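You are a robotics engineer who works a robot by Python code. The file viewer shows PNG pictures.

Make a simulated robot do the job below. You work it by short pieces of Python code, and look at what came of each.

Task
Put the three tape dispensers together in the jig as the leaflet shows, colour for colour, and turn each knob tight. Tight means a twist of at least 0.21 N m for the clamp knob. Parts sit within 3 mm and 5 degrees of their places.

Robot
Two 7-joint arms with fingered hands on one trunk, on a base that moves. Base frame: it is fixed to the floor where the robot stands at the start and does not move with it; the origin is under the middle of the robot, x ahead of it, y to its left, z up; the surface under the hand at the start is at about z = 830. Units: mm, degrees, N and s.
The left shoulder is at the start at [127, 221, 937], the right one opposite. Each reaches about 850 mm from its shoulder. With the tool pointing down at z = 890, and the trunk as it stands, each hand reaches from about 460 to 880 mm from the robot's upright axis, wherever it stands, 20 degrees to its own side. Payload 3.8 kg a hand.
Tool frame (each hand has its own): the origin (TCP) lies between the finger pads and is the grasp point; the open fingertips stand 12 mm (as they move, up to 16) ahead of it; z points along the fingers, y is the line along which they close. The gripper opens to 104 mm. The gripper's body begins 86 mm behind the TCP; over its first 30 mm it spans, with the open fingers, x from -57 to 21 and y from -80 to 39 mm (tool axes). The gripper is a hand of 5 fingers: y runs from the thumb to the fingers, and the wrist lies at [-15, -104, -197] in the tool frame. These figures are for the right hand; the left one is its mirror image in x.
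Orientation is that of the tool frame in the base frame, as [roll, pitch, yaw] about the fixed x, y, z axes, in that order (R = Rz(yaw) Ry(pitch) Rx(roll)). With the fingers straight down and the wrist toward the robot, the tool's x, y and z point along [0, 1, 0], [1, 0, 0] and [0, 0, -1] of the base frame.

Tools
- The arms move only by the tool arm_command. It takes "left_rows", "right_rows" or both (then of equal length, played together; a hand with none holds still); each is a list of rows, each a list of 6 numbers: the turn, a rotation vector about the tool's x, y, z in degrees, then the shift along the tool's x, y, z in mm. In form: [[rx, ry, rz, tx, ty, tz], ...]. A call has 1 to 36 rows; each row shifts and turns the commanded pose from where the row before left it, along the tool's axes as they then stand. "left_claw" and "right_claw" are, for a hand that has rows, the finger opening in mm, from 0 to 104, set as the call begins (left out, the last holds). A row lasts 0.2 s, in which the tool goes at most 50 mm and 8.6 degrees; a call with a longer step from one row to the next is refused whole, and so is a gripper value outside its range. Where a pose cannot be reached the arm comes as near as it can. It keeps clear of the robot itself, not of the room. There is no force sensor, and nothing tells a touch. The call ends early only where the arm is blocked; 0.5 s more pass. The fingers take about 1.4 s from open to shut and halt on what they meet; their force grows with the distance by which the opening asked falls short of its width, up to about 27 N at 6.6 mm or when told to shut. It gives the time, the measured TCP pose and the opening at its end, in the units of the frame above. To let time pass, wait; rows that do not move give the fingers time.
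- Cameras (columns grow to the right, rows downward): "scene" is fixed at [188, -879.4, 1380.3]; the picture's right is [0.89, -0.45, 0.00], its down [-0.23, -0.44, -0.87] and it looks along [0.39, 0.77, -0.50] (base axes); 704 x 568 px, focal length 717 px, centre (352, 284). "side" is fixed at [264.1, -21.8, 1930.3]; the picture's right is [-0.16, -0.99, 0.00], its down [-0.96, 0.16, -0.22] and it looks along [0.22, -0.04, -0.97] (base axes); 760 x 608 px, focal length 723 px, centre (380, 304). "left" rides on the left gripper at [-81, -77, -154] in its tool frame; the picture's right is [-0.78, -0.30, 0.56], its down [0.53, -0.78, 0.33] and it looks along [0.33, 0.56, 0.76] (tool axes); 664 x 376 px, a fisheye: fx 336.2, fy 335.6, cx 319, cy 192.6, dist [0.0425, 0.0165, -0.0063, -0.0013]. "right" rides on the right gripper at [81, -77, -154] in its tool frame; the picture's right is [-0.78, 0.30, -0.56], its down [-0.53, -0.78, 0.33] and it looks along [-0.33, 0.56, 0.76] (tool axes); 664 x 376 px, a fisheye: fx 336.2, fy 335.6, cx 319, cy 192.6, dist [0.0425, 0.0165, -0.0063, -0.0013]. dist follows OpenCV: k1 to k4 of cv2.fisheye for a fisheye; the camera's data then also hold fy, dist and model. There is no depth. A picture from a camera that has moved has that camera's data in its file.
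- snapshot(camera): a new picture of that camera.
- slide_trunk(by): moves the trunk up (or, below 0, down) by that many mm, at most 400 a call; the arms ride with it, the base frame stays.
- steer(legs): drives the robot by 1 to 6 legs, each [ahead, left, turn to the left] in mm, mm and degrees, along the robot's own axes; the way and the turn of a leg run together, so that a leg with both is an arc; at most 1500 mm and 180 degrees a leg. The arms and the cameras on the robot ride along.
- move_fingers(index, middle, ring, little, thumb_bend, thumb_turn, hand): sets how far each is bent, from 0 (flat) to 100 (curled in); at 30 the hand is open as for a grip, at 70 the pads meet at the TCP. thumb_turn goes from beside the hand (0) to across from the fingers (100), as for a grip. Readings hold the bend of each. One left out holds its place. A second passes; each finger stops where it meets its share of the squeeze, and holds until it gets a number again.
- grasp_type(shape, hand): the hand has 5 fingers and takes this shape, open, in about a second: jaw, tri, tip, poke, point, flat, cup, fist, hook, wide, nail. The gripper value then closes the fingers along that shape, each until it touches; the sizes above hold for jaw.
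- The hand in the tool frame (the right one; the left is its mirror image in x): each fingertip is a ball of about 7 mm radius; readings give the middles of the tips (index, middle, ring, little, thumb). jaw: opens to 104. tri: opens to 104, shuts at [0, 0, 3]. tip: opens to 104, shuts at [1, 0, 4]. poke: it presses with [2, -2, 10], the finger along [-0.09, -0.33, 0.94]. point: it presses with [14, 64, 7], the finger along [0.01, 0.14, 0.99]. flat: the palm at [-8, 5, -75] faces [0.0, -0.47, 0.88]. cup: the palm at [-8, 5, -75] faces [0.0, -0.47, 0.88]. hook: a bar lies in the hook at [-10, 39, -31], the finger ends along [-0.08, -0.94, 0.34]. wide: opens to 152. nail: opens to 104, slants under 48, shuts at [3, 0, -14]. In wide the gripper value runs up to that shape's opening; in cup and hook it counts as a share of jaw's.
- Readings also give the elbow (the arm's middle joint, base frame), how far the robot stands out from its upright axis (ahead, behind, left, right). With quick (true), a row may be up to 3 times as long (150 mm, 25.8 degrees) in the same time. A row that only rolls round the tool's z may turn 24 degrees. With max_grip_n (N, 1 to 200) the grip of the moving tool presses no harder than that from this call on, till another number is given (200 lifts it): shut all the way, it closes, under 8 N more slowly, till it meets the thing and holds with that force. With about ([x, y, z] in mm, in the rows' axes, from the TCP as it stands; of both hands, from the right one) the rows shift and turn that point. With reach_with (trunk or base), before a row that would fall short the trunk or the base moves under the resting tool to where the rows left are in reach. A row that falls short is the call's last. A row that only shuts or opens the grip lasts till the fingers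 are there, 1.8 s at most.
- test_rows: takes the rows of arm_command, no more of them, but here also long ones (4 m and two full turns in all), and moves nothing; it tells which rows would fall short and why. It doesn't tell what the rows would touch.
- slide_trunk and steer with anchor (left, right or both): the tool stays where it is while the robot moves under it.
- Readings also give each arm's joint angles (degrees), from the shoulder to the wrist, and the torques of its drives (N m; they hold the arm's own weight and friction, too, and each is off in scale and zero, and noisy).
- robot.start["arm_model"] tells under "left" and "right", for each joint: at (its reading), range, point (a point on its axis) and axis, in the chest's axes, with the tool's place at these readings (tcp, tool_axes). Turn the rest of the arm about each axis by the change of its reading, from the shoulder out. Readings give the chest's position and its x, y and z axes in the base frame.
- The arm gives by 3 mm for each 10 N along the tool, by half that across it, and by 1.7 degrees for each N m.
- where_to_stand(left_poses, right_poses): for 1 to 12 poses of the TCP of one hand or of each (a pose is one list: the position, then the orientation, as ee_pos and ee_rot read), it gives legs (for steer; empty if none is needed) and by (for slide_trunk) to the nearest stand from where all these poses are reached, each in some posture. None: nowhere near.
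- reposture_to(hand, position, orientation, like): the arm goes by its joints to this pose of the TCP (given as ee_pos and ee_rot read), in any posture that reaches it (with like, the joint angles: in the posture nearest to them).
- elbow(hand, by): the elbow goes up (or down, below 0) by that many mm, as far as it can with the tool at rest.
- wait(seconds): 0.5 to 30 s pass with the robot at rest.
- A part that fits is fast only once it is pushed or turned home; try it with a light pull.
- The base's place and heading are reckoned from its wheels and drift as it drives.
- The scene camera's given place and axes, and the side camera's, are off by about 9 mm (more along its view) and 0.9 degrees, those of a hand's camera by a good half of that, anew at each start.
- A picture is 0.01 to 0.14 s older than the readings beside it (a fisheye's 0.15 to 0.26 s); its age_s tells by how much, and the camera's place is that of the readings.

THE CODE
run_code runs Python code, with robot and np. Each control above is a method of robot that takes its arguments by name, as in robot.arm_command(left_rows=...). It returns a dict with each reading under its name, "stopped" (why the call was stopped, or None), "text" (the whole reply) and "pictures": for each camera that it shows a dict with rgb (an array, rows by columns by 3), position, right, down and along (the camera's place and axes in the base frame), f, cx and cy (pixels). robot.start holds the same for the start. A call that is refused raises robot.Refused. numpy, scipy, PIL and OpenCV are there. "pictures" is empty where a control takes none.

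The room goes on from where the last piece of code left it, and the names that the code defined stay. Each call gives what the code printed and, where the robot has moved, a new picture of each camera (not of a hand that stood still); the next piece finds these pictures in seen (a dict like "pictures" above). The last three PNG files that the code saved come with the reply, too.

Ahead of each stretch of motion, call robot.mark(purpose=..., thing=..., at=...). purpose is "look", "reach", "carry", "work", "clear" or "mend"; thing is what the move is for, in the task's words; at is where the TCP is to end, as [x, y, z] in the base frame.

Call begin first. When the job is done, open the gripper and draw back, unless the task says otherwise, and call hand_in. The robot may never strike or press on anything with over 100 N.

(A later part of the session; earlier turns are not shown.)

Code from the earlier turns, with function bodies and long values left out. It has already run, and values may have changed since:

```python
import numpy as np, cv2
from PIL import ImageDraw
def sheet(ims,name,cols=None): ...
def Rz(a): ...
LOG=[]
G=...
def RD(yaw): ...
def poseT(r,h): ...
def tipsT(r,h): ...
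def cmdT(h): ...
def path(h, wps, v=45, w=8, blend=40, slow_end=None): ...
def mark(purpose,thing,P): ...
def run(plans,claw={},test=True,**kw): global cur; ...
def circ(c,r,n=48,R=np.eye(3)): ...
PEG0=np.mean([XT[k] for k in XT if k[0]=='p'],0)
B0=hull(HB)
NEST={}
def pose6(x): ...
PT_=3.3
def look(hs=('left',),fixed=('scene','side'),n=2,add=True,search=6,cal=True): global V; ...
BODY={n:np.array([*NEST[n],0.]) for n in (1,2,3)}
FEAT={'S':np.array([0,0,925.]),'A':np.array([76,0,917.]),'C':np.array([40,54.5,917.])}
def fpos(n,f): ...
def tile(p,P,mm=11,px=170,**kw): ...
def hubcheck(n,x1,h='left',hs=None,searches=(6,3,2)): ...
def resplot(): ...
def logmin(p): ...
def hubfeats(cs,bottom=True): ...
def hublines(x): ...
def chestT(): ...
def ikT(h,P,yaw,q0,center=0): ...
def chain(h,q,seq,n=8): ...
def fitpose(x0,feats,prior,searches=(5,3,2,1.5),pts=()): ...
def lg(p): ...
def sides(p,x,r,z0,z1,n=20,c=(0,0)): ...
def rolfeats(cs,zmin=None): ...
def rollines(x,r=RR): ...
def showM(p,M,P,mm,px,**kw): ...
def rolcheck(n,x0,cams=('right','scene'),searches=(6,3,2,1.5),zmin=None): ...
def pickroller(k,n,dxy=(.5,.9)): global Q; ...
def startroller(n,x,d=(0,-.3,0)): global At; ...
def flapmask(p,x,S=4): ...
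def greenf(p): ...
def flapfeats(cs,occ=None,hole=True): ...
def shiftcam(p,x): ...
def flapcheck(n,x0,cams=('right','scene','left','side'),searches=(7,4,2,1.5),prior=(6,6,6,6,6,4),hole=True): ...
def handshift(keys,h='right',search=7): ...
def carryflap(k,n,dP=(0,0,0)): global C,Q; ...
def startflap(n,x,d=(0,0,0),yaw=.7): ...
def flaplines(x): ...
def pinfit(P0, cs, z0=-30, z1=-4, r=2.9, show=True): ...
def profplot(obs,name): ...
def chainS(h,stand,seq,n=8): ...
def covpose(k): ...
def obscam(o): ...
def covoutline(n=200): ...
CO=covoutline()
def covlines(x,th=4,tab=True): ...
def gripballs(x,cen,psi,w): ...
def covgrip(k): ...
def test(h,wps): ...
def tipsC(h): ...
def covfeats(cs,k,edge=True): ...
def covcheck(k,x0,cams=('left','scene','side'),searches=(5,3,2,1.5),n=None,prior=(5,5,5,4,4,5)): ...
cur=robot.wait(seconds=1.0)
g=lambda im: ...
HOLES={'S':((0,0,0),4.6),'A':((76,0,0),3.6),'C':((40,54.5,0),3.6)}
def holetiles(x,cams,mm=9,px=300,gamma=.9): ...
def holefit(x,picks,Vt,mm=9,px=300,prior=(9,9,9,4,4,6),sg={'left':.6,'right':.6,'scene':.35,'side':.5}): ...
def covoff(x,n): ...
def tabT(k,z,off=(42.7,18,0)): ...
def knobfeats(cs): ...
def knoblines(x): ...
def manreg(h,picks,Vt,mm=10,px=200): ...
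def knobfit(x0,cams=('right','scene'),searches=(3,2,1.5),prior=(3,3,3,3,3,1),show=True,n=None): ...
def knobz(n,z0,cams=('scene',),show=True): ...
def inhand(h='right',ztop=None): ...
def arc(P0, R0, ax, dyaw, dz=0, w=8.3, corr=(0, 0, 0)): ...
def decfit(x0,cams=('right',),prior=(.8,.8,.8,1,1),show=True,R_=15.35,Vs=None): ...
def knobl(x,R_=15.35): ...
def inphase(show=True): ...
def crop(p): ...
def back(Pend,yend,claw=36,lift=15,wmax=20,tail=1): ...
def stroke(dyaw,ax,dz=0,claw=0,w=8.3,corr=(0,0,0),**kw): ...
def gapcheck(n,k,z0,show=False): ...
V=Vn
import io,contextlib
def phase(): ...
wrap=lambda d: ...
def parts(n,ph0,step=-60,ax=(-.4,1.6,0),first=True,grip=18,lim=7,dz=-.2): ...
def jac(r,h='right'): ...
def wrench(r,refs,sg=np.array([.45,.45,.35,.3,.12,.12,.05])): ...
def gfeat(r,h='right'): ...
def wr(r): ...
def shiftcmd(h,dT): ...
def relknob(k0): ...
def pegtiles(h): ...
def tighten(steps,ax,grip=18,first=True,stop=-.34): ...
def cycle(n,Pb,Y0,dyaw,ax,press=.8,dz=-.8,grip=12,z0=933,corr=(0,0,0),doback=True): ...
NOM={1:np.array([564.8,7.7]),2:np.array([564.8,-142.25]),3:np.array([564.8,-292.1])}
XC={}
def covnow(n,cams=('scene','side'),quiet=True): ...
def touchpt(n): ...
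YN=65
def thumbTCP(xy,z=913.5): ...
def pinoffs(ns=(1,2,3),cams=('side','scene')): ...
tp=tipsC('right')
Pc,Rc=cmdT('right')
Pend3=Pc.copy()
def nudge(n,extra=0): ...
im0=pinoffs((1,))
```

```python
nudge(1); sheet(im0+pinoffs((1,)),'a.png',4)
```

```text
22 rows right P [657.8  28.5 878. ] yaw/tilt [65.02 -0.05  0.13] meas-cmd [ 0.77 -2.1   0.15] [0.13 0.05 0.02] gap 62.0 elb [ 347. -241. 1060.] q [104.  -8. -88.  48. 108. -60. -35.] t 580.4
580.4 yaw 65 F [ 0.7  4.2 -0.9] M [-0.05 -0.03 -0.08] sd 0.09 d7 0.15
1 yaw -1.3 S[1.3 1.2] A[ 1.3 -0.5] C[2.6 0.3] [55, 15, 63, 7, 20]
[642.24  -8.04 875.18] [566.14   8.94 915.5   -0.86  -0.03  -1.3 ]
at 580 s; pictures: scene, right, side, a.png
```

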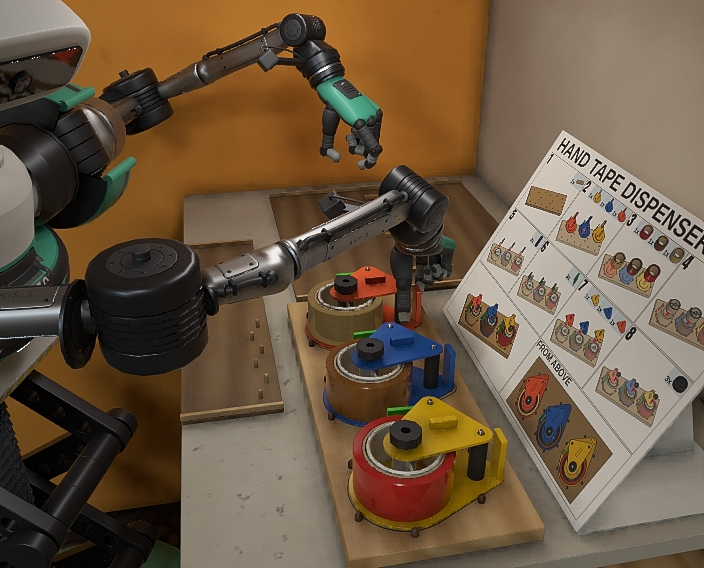

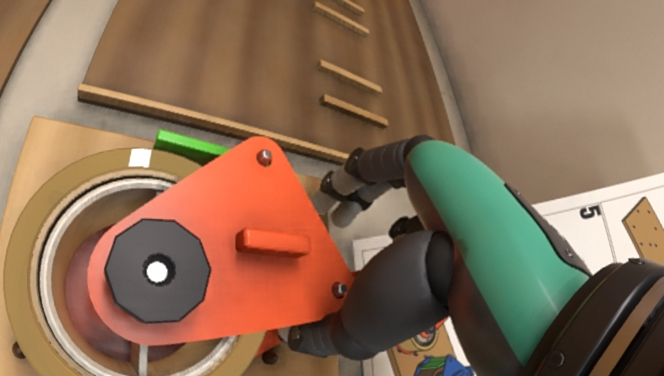

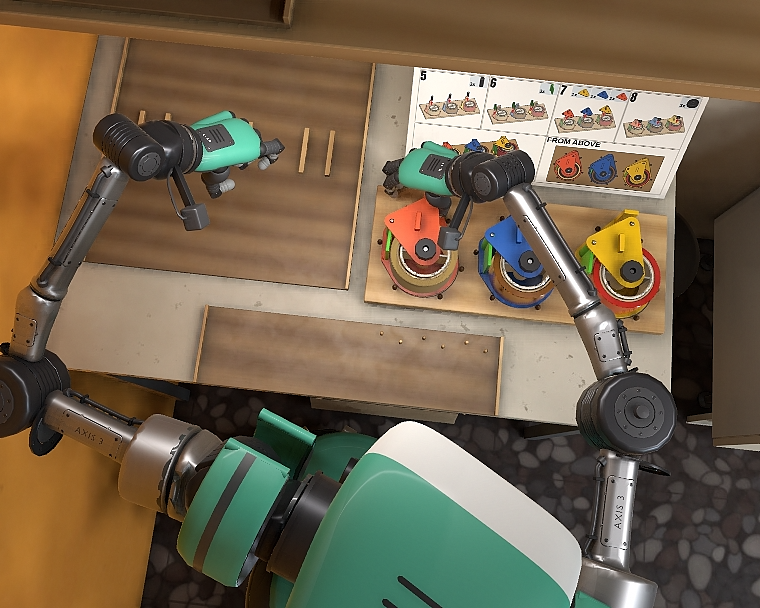

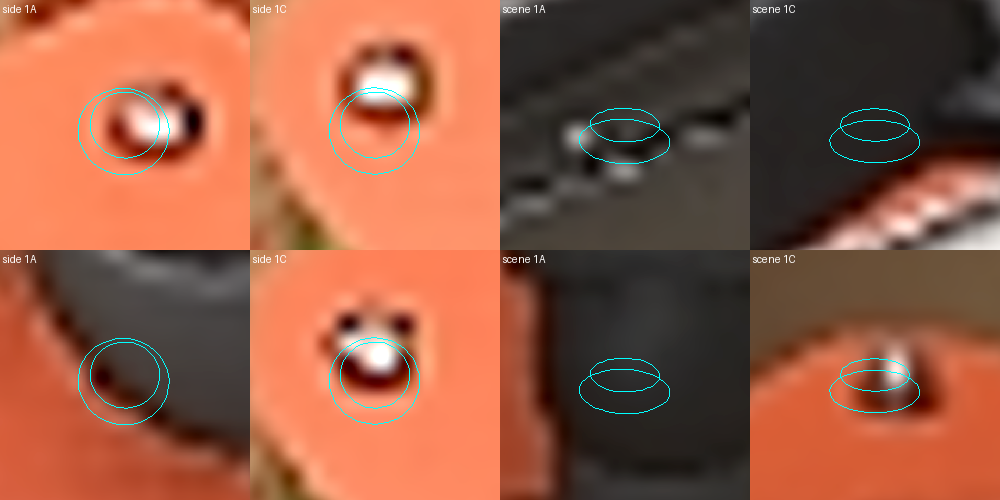

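```python
Pc,Rc=cmdT('right')
mark('mend','red dispenser',Pc+[0,1.5,0])
run({'right':[(Pc+[0,dv,0],RD(YN)) for dv in (0.8,1.5,1.5)]}); wr(cur)
look(('right',),add=False); covnow(1,('scene','side')); print(XC[1])
sheet(im0+pinoffs((1,)),'a.png',4)
```

```text
3 rows right P [657.3  30.7 876.8] yaw/tilt [65.02  0.04  0.09] meas-cmd [ 0.26 -1.36 -1.05] [ 0.09 -0.04  0.02] gap 60.2 elb [ 346. -238. 1057.] q [104.  -8. -88.  48. 108. -60. -34.] t 581.6
581.6 yaw 65 F [0.4 4.1 0. ] M [-0.03  0.02  0.02] sd 0.09 d7 0.11
1 yaw 1.8 S[ 0.6 -0.5] A[0.5 2. ] C[-1.2  0.8] [54, 14, 62, 9, 20]
[565.38   7.23 915.49  -0.98  -0.08   1.84]
at 582 s; pictures: scene, side, a.png
```

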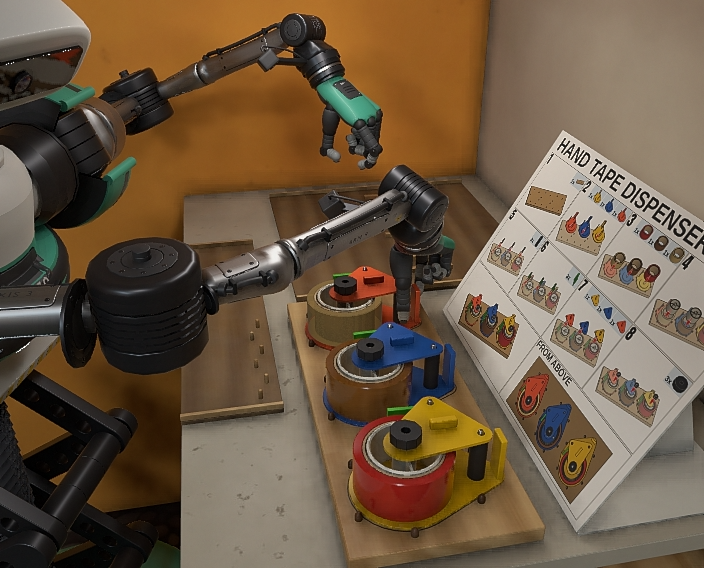

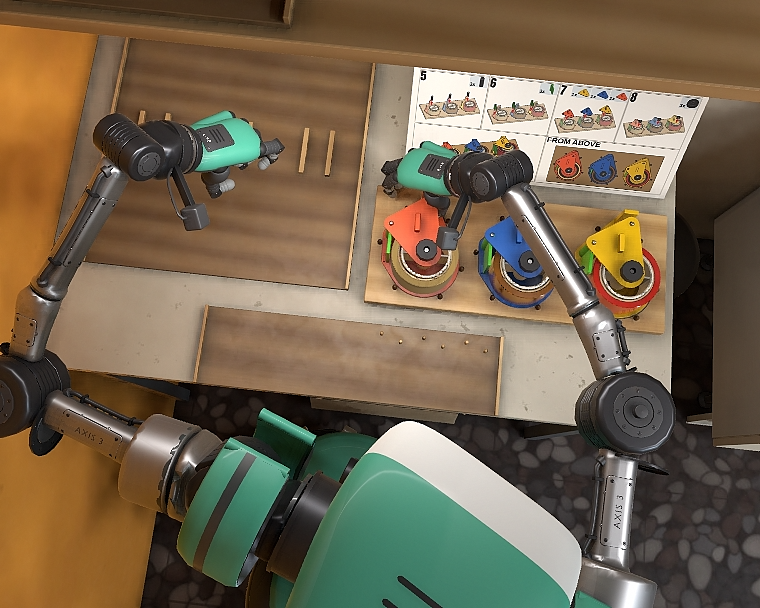

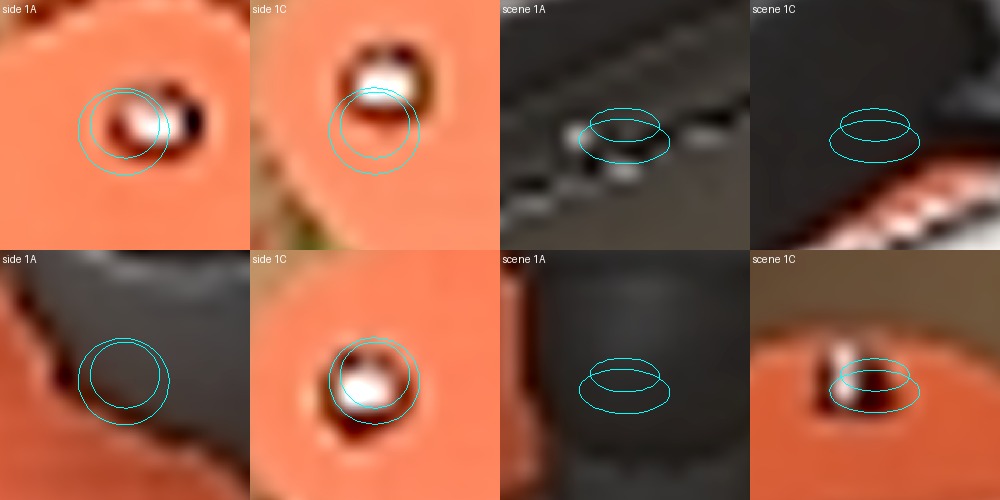

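```python
Pc,Rc=cmdT('right'); print(Pc)
```

```text
[657.06  32.09 877.8 ]
at 582 s; pictures: none, as the robot has not moved
```

```python
Pc,Rc=cmdT('right'); Pfin=np.array([450,-230,1030.])
test('right',[(Pc+[0,-12,0],65),(Pc+[0,-13,100],65),(Pfin,20)])
mark('clear','red dispenser',Pfin)
p=path('right',[(Pc+[0,-12,0],65),(Pc+[0,-13,115],65),(Pfin,20)],[8,25,45],8,[3,35])
k=next(i for i,(P_,R_) in enumerate(p) if P_[2]>Pc[2]+85)
print(len(p),k,[np.round(a[0]).tolist() for a in p])
```

```text
every row is in reach
right fingertips at the last pose, as now bent (base frame): [[408.0, -332.0, 1020.0], [410.0, -348.0, 1020.0], [367.0, -369.0, 1081.0], [366.0, -380.0, 1086.0], [334.0, -346.0, 1022.0]]
15 5 [[657.0, 28.0, 878.0], [657.0, 21.0, 879.0], [657.0, 20.0, 900.0], [657.0, 20.0, 924.0], [657.0, 19.0, 948.0], [656.0, 18.0, 972.0], [647.0, 7.0, 991.0], [628.0, -16.0, 998.0], [600.0, -49.0, 1003.0], [573.0, -82.0, 1008.0], [545.0, -115.0, 1013.0], [518.0, -149.0, 1018.0], [490.0, -182.0, 1023.0], [462.0, -215.0, 1028.0], [450.0, -230.0, 1030.0]]
at 582 s; pictures: scene, side
```

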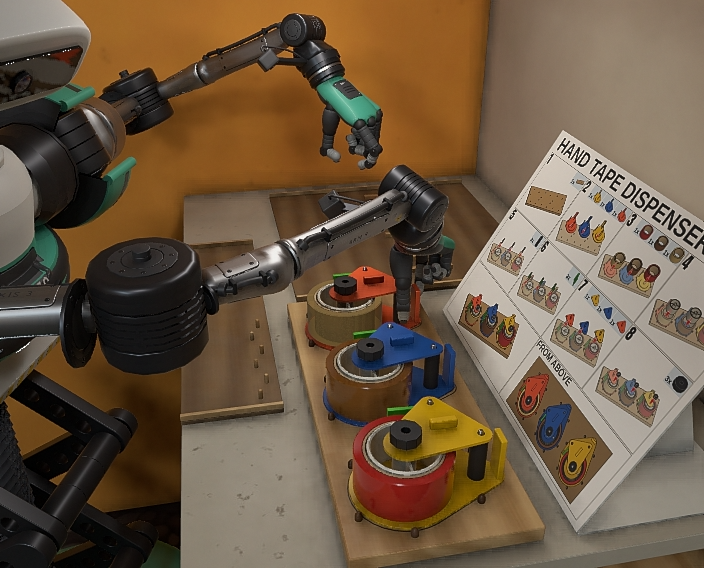

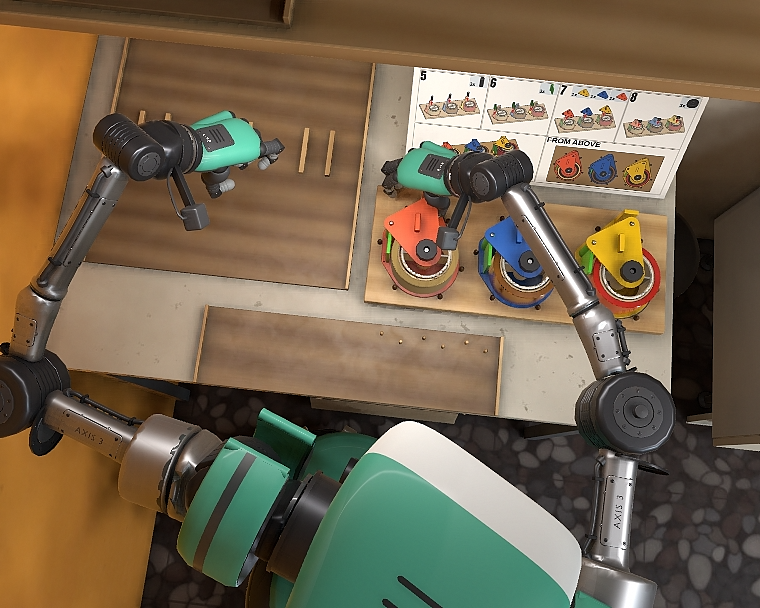

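```python
Pfin=np.array([410,-330,1020.])
test('right',[(Pc+[0,-12,0],65),(Pc+[0,-13,100],65),(Pfin,10)])
mark('clear','red dispenser',Pfin)
p=path('right',[(Pc+[0,-12,0],65),(Pc+[0,-13,115],65),(Pfin,10)],[8,25,45],8,[3,35])
k=next(i for i,(P_,R_) in enumerate(p) if P_[2]>Pc[2]+85)+1
run({'right':p[:k]}); wr(cur)
run({'right':p[k:]+[p[-1]]},{'right':104})
look(('right',),add=False)
for n in (1,2,3): covnow(n,('scene','side')); print(XC[n])
sheet(pinoffs(),'a.png',4)
```

```text
every row is in reach
right fingertips at the last pose, as now bent (base frame): [[344.0, -424.0, 1011.0], [343.0, -441.0, 1011.0], [297.0, -453.0, 1071.0], [294.0, -464.0, 1076.0], [269.0, -425.0, 1012.0]]
6 rows right P [654.2  16.8 973.9] yaw/tilt [65.02  0.    0.  ] meas-cmd [-1.07  0.04 -1.75] [ 0.   -0.    0.02] gap 60.1 elb [ 341. -240. 1106.] q [112.  -8. -82.  46. 111. -69. -33.] t 583.3
583.3 yaw 65 F [-0.3 -0.1  0.4] M [-0.06  0.03  0.06] sd 0.09 d7 -0.05
12 rows right P [ 409.5 -329.4 1019.8] yaw/tilt [10.02 -0.   -0.  ] meas-cmd [-0.48  0.62 -0.25] [-0.    0.    0.02] gap 98.2 elb [  30. -495. 1101.] q [130.  78. -88. 126.  98. -73.  20.] t 585.9
1 yaw 1.5 S[ 0.4 -0.4] A[0.4 1.5] C[-1.   0.6] [95, 18, 14, 58, 20, 20]
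[565.23   7.29 915.49  -0.95  -0.01   1.46]
2 yaw 3.1 S[ 0.3 -1.7] A[0.2 2.4] C[-2.7  0.4] [102, 18, 16, 112, 20, 19]
[ 565.11 -143.96  916.07   -0.75    0.88    3.14]
3 yaw -1.0 S[1.3 0.9] A[ 1.3 -0.4] C[2.2 0.2] [79, 17, 16, 75, 20, 20]
[ 566.1  -291.16  916.34   -1.21    0.92   -1.  ]
at 586 s; pictures: scene, right, side, a.png
```

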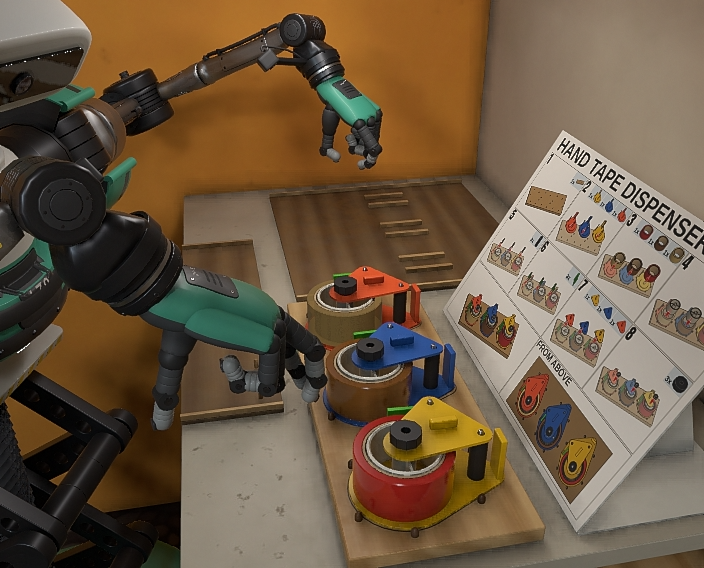

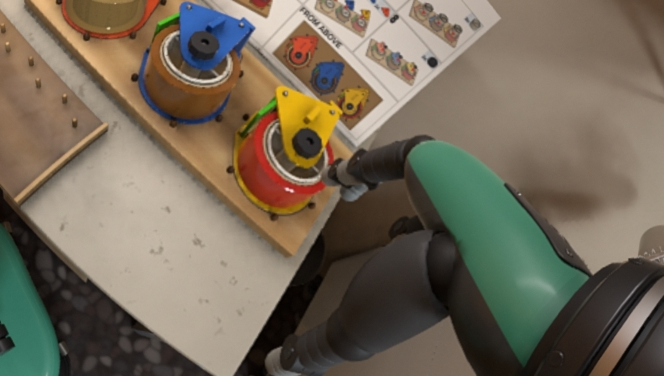

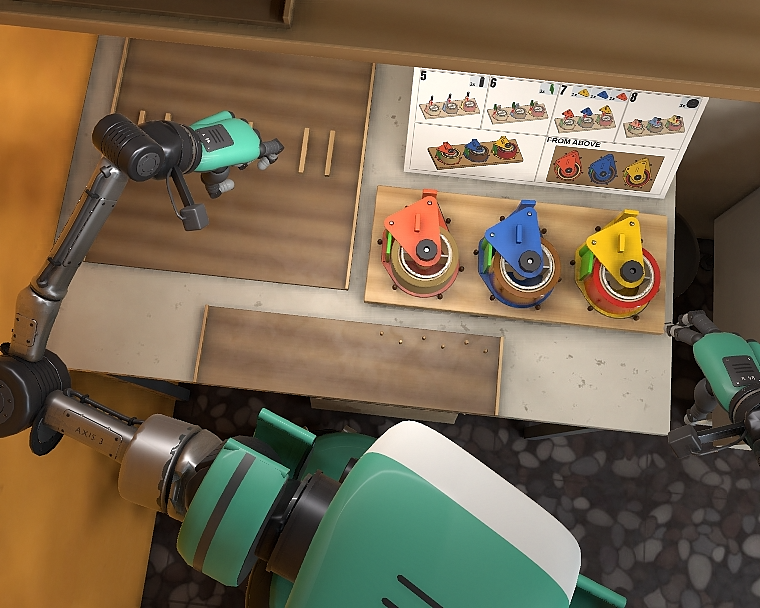

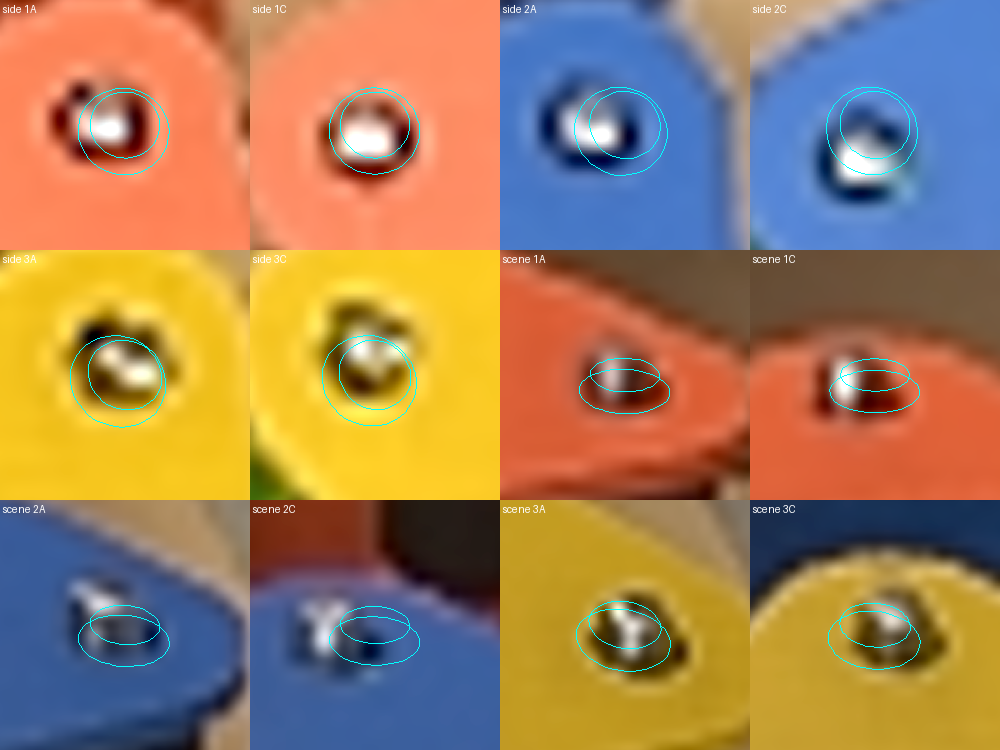

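```python
print(PEG0 if np.size(PEG0)<80 else np.shape(PEG0)); print(NEST); print(FEAT); print(BODY); print(HOLES); print(CO if np.size(CO)<60 else np.shape(CO))
print(G.keys())
look(('right',),n=6,add=False)
ims=[tile(V['side'],np.r_[NOM[n]+[25,0],880],105,460) for n in (1,2,3)]+[tile(V['scene'],np.r_[NOM[n]+[25,0],880],105,460) for n in (1,2,3)]
sheet(ims,'a.png',3)
```

```text
[ 578.5  -137.4   859.16]
{1: array([565.02,   7.92]), 2: array([ 564.97, -141.82]), 3: array([ 564.94, -291.52])}
{'S': array([  0.,   0., 925.]), 'A': array([ 76.,   0., 917.]), 'C': array([ 40. ,  54.5, 917. ])}
{1: array([564.82,   7.92,   0.  ]), 2: array([ 564.97, -141.82,    0.  ]), 3: array([ 564.84, -291.22,   -1.1 ])}
{'S': ((0, 0, 0), 4.6), 'A': ((76, 0, 0), 3.6), 'C': ((40, 54.5, 0), 3.6)}
(121, 3)
dict_keys(['fix', 'E', 'W', 'X', 'z'])
at 586 s; pictures: a.png
```

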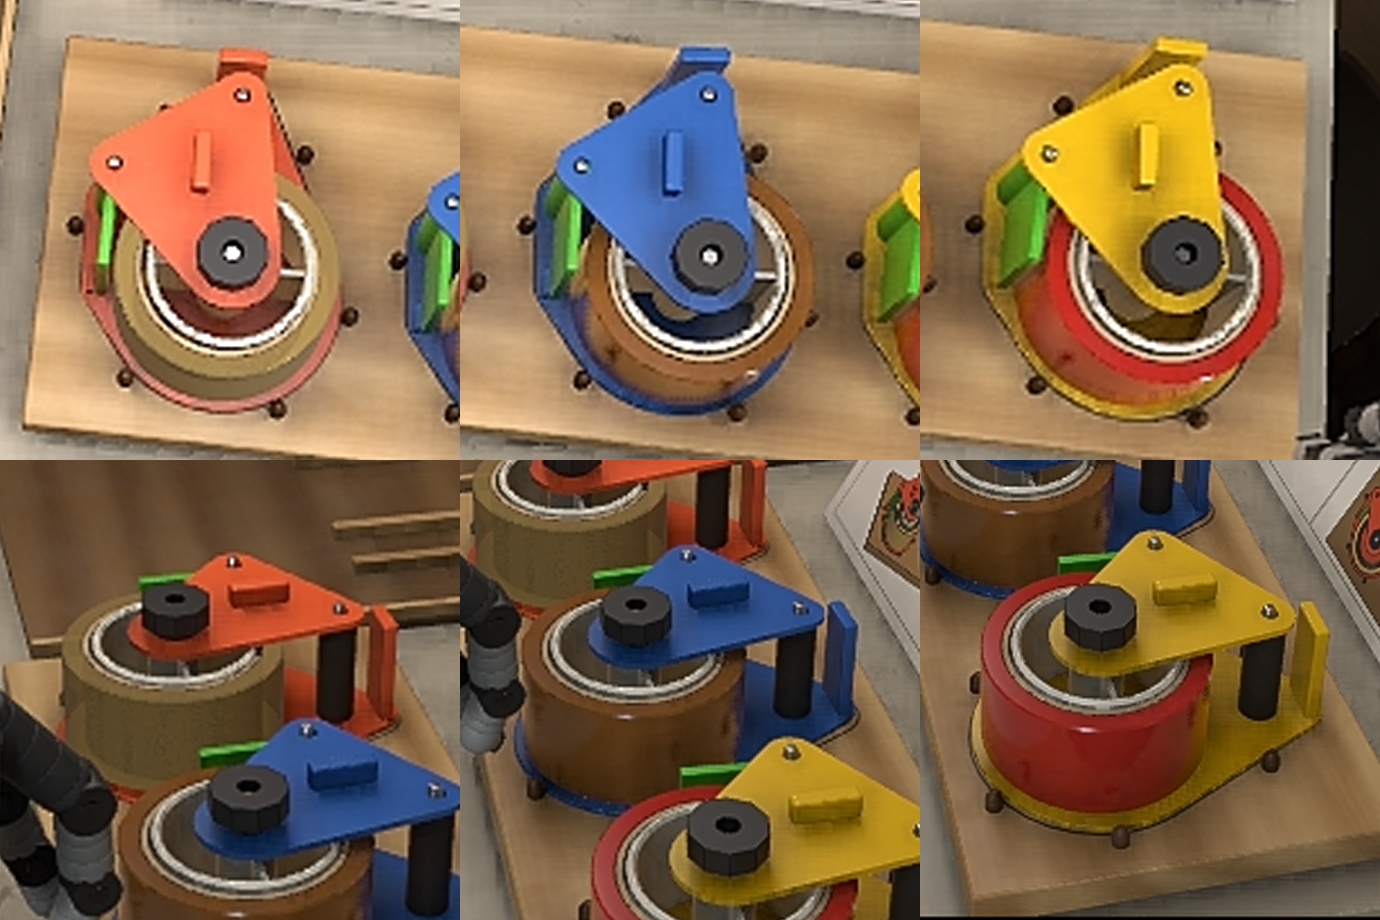

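```python
def walllines(n,x,u0=90.5,u1=95,hw=10.5,zt=910):
    R=Rz(x[5]); P=np.r_[x[:2],0]
    top=np.array([[u0,-hw,zt],[u1,-hw,zt],[u1,hw,zt],[u0,hw,zt],[u0,-hw,zt]])
    Ls=[top]+[np.array([[a,b,zt],[a,b,859.5]]) for a,b in ((u0,-hw),(u1,-hw),(u0,hw))]
    return [L@R.T+P for L in Ls]
print(B0[B0[:,0]>80].round(1), PT_)
print({k:v.round(1) for k,v in G['X'].items() if k[0]=='p'})
ims=[]
for c in ('side','scene'):
    for n in (1,2,3):
        ims.append(tile(V[c],np.r_[NOM[n]+[92,0],895],35,420,lines=walllines(n,XC[n]),gamma=.8))
sheet(ims,'a.png',3)
```

```text
[[ 80.7 -21.2   0. ]
 [ 82.3 -20.4   0. ]
 [ 83.9 -19.6   0. ]
 [ 85.6 -18.8   0. ]
 [ 87.2 -18.    0. ]
 [ 88.8 -17.3   0. ]
 [ 90.4 -16.5   0. ]
 [ 92.  -15.7   0. ]
 [ 93.6 -14.9   0. ]
 [ 95.3 -14.1   0. ]
 [ 96.9 -13.3   0. ]
 [ 98.4 -12.4   0. ]
 [ 99.8 -11.3   0. ]
 [101.1 -10.1   0. ]
 [102.2  -8.7   0. ]
 [103.2  -7.1   0. ]
 [104.   -5.5   0. ]
 [104.5  -3.8   0. ]
 [104.9  -2.    0. ]
 [105.   -0.2   0. ]
 [104.9   1.6   0. ]
 [104.6   3.3   0. ]
 [104.1   5.1   0. ]
 [103.4   6.7   0. ]
 [102.5   8.3   0. ]
 [101.4   9.7   0. ]
 [100.2  11.    0. ]
 [ 98.9  12.3   0. ]
 [ 97.6  13.5   0. ]
 [ 96.4  14.8   0. ]
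 [ 95.1  16.1   0. ]
 [ 93.8  17.3   0. ]
 [ 92.5  18.6   0. ]
 [ 91.2  19.8   0. ]
 [ 90.   21.1   0. ]
 [ 88.7  22.4   0. ]
 [ 87.4  23.6   0. ]
 [ 86.1  24.9   0. ]
 [ 84.8  26.2   0. ]
 [ 83.6  27.4   0. ]
 [ 82.3  28.7   0. ]
 [ 81.   29.9   0. ]] 3.3
{'p1a': array([648.9,  41.8, 859.1]), 'p1b': array([635.7, -24.1, 859. ]), 'p1c': array([560.8, -51.2, 859. ]), 'p1d': array([514. , -22.3, 859.1]), 'p1e': array([521.1,  47.2, 859. ]), 'p1f': array([589.6,  77.9, 859.2]), 'p2a': array([ 648.6, -108.4,  859.3]), 'p2b': array([ 635.2, -173.5,  859.5]), 'p2c': array([ 560.6, -201. ,  859. ]), 'p2d': array([ 514.1, -171.8,  858.9]), 'p2e': array([ 521.2, -103. ,  858.2]), 'p2f': array([589.8, -72.5, 859.1]), 'p3a': array([ 648.9, -258.3,  859.2]), 'p3b': array([ 636.6, -324.1,  859.1]), 'p3c': array([ 560.6, -350.9,  859. ]), 'p3d': array([ 513.8, -321.9,  859.2]), 'p3e': array([ 520.9, -252.4,  859. ]), 'p3f': array([ 589.8, -222. ,  859.1])}
at 586 s; pictures: a.png
```

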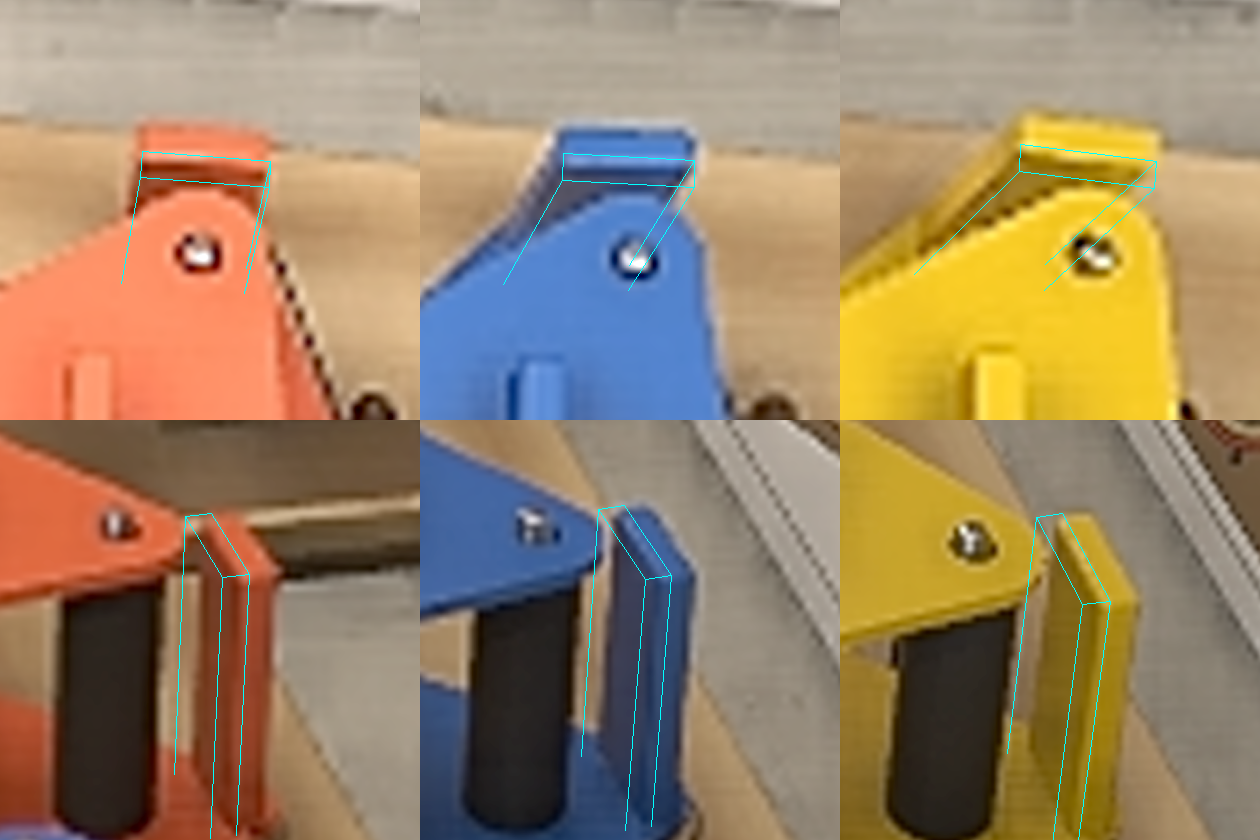

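```python
ims=[]
for c in ('side','scene'):
    for n in (1,2,3):
        ims.append(tile(V[c],np.r_[NOM[n]+[94,0],895],35,420,lines=walllines(n,XC[n],94,99.5,11,909.5),gamma=.8))
sheet(ims,'a.png',3)
P_,R_=poseT(cur,'right'); print(((tipsT(cur,'right')-P_)@R_).round(1))
for r in LOG[-8:]:
    P_,R_=poseT(r,'right'); print(r['time_s'],P_.round(1),((tipsT(r,'right')-P_)@R_).round(1).tolist())
```

```text
[[  9.1  59.1   2.9]
 [ -8.   59.3   4.1]
 [-25.4  -7.1 -56.1]
 [-36.   -9.2 -61.8]
 [ -0.6 -60.1   1.1]]
567.0 [ 651.7 -271.5  915.3] [[8.8, 36.8, 4.0], [-7.7, 37.1, 3.6], [-25.4, -7.1, -56.1], [-35.9, -7.5, -61.0], [-1.0, -39.6, 3.3]]
568.9 [ 658.3 -278.9  878.4] [[8.8, 36.8, 4.0], [-7.7, 37.1, 3.6], [-25.4, -7.1, -56.1], [-35.9, -7.5, -61.0], [-0.2, -37.3, 2.8]]
570.6 [ 657.4 -271.8  878.1] [[8.8, 36.8, 4.0], [-7.7, 37.1, 3.6], [-25.4, -7.1, -56.1], [-35.9, -7.5, -61.0], [-1.1, -38.8, 2.9]]
575.5 [ 657.4 -121.4  877.5] [[8.8, 36.8, 4.0], [-7.7, 37.1, 3.6], [-25.4, -7.1, -56.1], [-35.9, -7.5, -61.0], [-1.2, -39.7, 3.5]]
580.4 [657.8  28.5 878. ] [[8.8, 36.8, 4.0], [-7.7, 37.1, 3.6], [-25.4, -7.1, -56.1], [-36.0, -9.2, -61.8], [-1.3, -39.7, 2.7]]
581.6 [657.3  30.7 876.8] [[8.8, 36.8, 4.0], [-7.7, 37.1, 3.6], [-25.4, -7.1, -56.1], [-36.0, -9.2, -61.8], [0.4, -38.0, 2.9]]
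583.3 [654.2  16.8 973.9] [[8.8, 36.8, 4.0], [-7.7, 37.1, 3.6], [-25.4, -7.1, -56.1], [-36.0, -9.2, -61.8], [-0.6, -36.7, 3.6]]
585.9 [ 409.5 -329.4 1019.8] [[9.1, 59.1, 2.9], [-8.0, 59.3, 4.1], [-25.4, -7.1, -56.1], [-36.0, -9.2, -61.8], [-0.6, -60.1, 1.1]]
at 586 s; pictures: a.png
```

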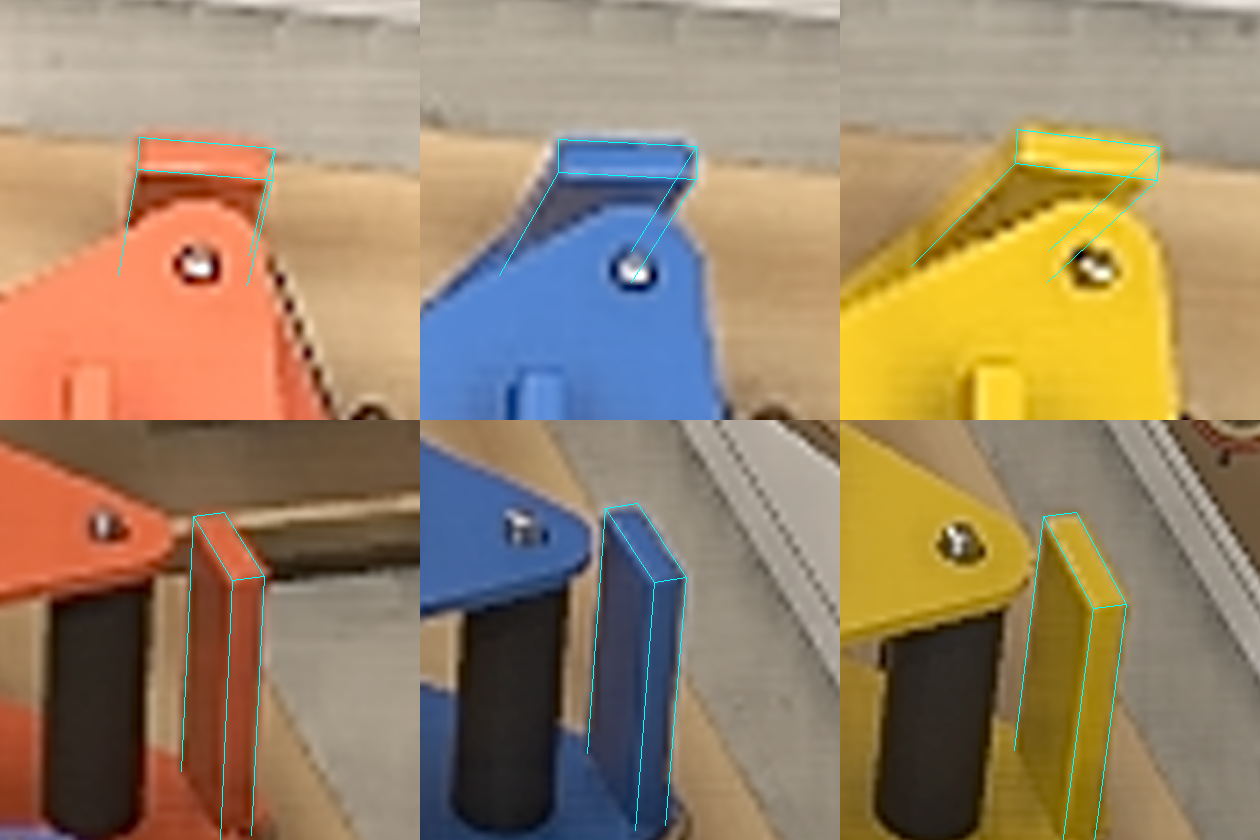

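```python
idx=np.array([8.8,36.8,4.0])
Pw=np.r_[NOM[2]+[97,11+7.2],880.]-RD(YN)@idx   # TCP with the index just on the wall's edge when the body is straight
P0=Pw+[0,13,0]; print(Pw,P0)
test('right',[(P0+[-60,-10,105],YN-5),(P0+[0,0,85],YN),(P0,YN),(Pw,YN)])
mark('mend','blue dispenser',Pw)
p=path('right',[(P0+[0,0,110],YN),(P0+[0,0,35],YN),(P0,YN)],[45,25,13],8,[40,5])
print([np.round(a[0]).tolist() for a in p])
run({'right':p+[p[-1]]},{'right':60}); wr(cur)
look(('right',),add=False); T_=tipsT(cur,'right'); print((T_-np.r_[NOM[2],0]).round(1)); covnow(2)
sheet([tile(V[c],np.r_[NOM[2]+[94,8],890],50,450,lines=walllines(2,XC[2],94,100,11,909.5),lines2=[circ(T_[0],7),circ(T_[1],7)],gamma=.8) for c in ('scene','side','right')],'a.png',3)
```

```text
[ 654.22 -161.12  884.  ] [ 654.22 -148.12  884.  ]
every row is in reach
right fingertips at the last pose, as now bent (base frame): [[619.0, -281.0, 875.0], [632.0, -292.0, 874.0], [602.0, -353.0, 934.0], [609.0, -362.0, 939.0], [548.0, -377.0, 877.0]]
[[428.0, -316.0, 1018.0], [462.0, -292.0, 1015.0], [495.0, -267.0, 1011.0], [528.0, -242.0, 1007.0], [561.0, -217.0, 1004.0], [595.0, -193.0, 1000.0], [624.0, -170.0, 997.0], [638.0, -160.0, 993.0], [651.0, -151.0, 977.0], [654.0, -148.0, 954.0], [654.0, -148.0, 931.0], [654.0, -148.0, 914.0], [654.0, -148.0, 902.0], [654.0, -148.0, 889.0], [654.0, -148.0, 884.0]]
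16 rows right P [ 654.2 -147.7  884.5] yaw/tilt [65.12 -0.13 -0.27] meas-cmd [0.01 0.43 0.45] [-0.27  0.13  0.12] gap 59.8 elb [ 311. -344. 1066.] q [104.  14. -87.  57. 115. -66. -48.] t 589.2
589.2 yaw 65 F [-0.2  0.1 -0.2] M [-0.09 -0.06 -0.07] sd 0.09 d7 0.01
[[ 97.2  31.3 880.9]
 [112.2  25.1 879.9]
 [109.3 -21.5 939.1]
 [118.4 -28.6 946.3]
 [ 73.5 -39.8 881.8]]
2 yaw 3.3 S[ 0.4 -1.7] A[0.3 2.6] C[-2.8  0.4] [83, 4, 16, 117, 20, 19]
at 589 s; pictures: scene, right, side, a.png
```

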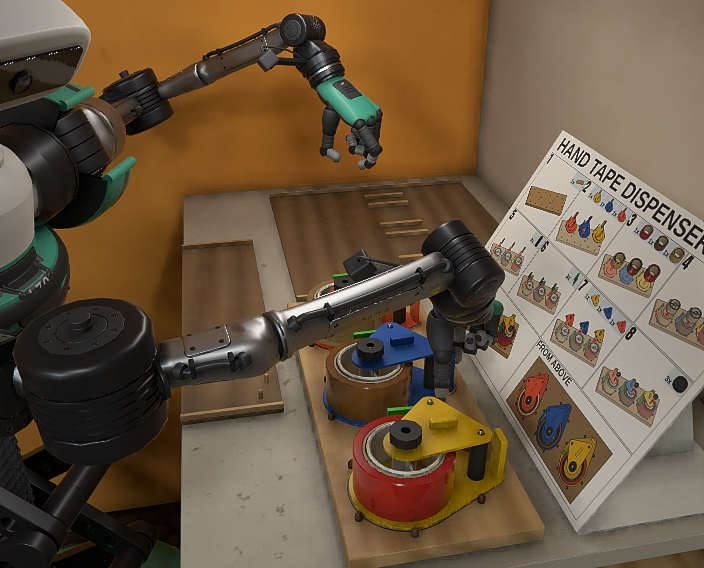

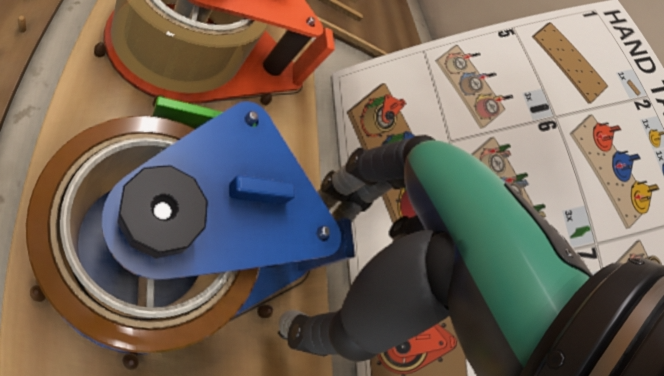

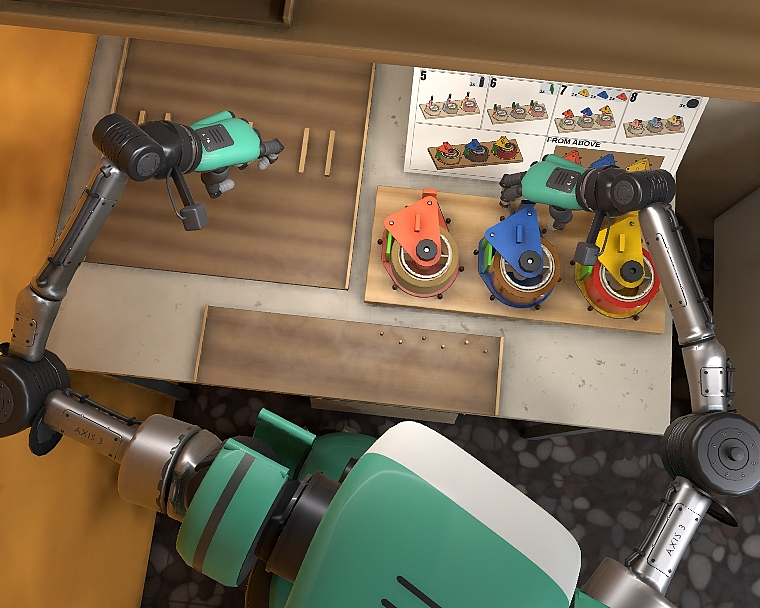

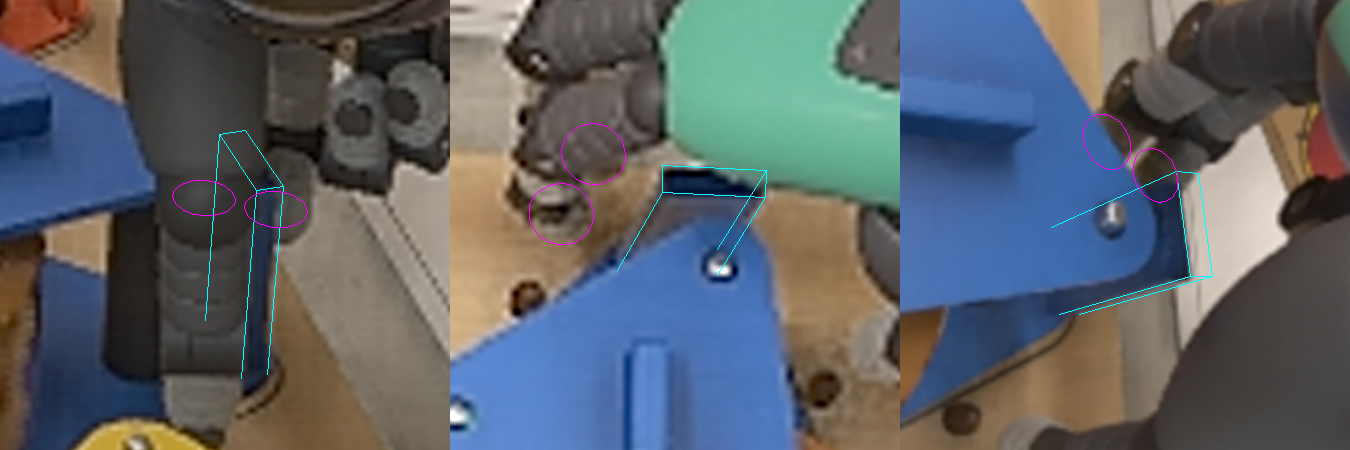

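```python
x2=XC[2].copy()
with contextlib.redirect_stdout(io.StringIO()): xh_,M=fitpose(x2,covfeats([V['right']],'b'),np.array([5,5,.5,.3,.3,1]),searches=(12,8,5,3,2))
print(x2.round(1),xh_.round(1),[len(m[1]) for m in M])
T_=tipsT(cur,'right')
def sph(p,P,r=7):
    d=P-p['position']; d/=np.linalg.norm(d); a=np.cross(d,[0,0,1.]); a/=np.linalg.norm(a); b=np.cross(d,a); t=np.linspace(0,2*np.pi,40)[:,None]; return P+r*(np.cos(t)*a+np.sin(t)*b)
Pq,Rq=pose6(xh_)
ims=[tile(V['right'],np.r_[NOM[2]+[85,0],890],65,650,lines=walllines(2,xh_,94,100,11,909.5)+[CO@Rq.T+Pq],lines2=[sph(V['right'],T_[i]) for i in (0,1,4)],gamma=.8),
 tile(V['side'],np.r_[NOM[2]+[85,0],890],65,650,lines=walllines(2,x2,94,100,11,909.5),lines2=[sph(V['side'],T_[i]) for i in (0,1,4)],gamma=.8)]
sheet(ims,'a.png',2)
```

```text
[ 565.2 -144.   916.1   -0.8    0.8    3.3] [ 564.2 -143.8  911.6   -0.7    1.     2.9] [94, 18, 16]
at 589 s; pictures: a.png
```

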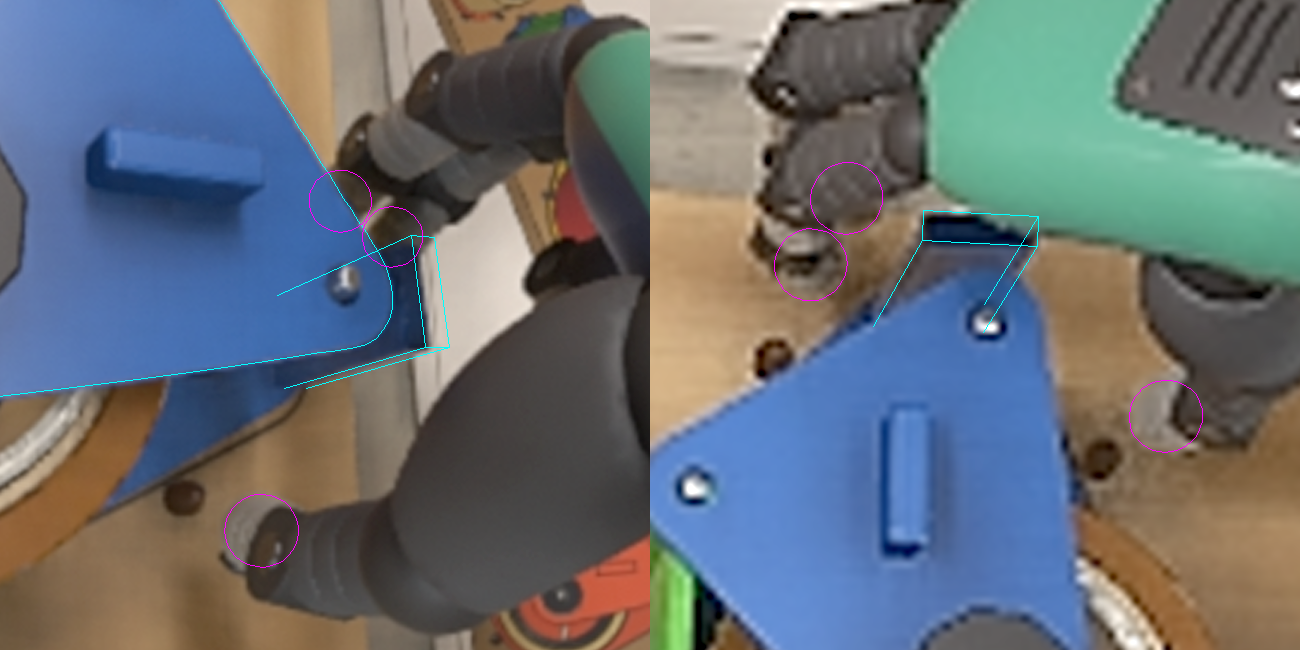

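```python
Pe=Pw+[-0.5,-0.5,0]
mark('mend','blue dispenser',Pe)
run({'right':[(Pe+[0,dv,0],RD(YN)) for dv in (11,7.5,4.5,2.5,1,0,0,0,0,0)]}); wr(cur)
P_,R_=poseT(cur,'right'); print(((tipsT(cur,'right')-P_)@R_).round(1)[:2], (tipsT(cur,'right')[0]-np.r_[NOM[2],0]).round(1))
look(('right',),add=False); covnow(2); sheet(pinoffs((2,)),'a.png',4)
```

```text
10 rows right P [ 653.6 -161.   884.9] yaw/tilt [65.12 -0.04 -0.31] meas-cmd [-0.17  0.66  0.85] [-0.31  0.04  0.12] gap 59.4 elb [ 308. -349. 1063.] q [104.  15. -86.  57. 115. -67. -49.] t 591.4
591.4 yaw 65 F [-0.2 -0.5 -0.2] M [ 0.01 -0.01  0.03] sd 0.09 d7 -0.04
[[ 8.4 36.6  3.4]
 [-7.8 37.3  4.4]] [ 96.5  18.  881.2]
2 yaw 1.9 S[ 0.9 -1.7] A[0.8 0.8] C[-1.  -0.4] [83, 4, 16, 118, 20, 20]
at 591 s; pictures: scene, right, side, a.png
```

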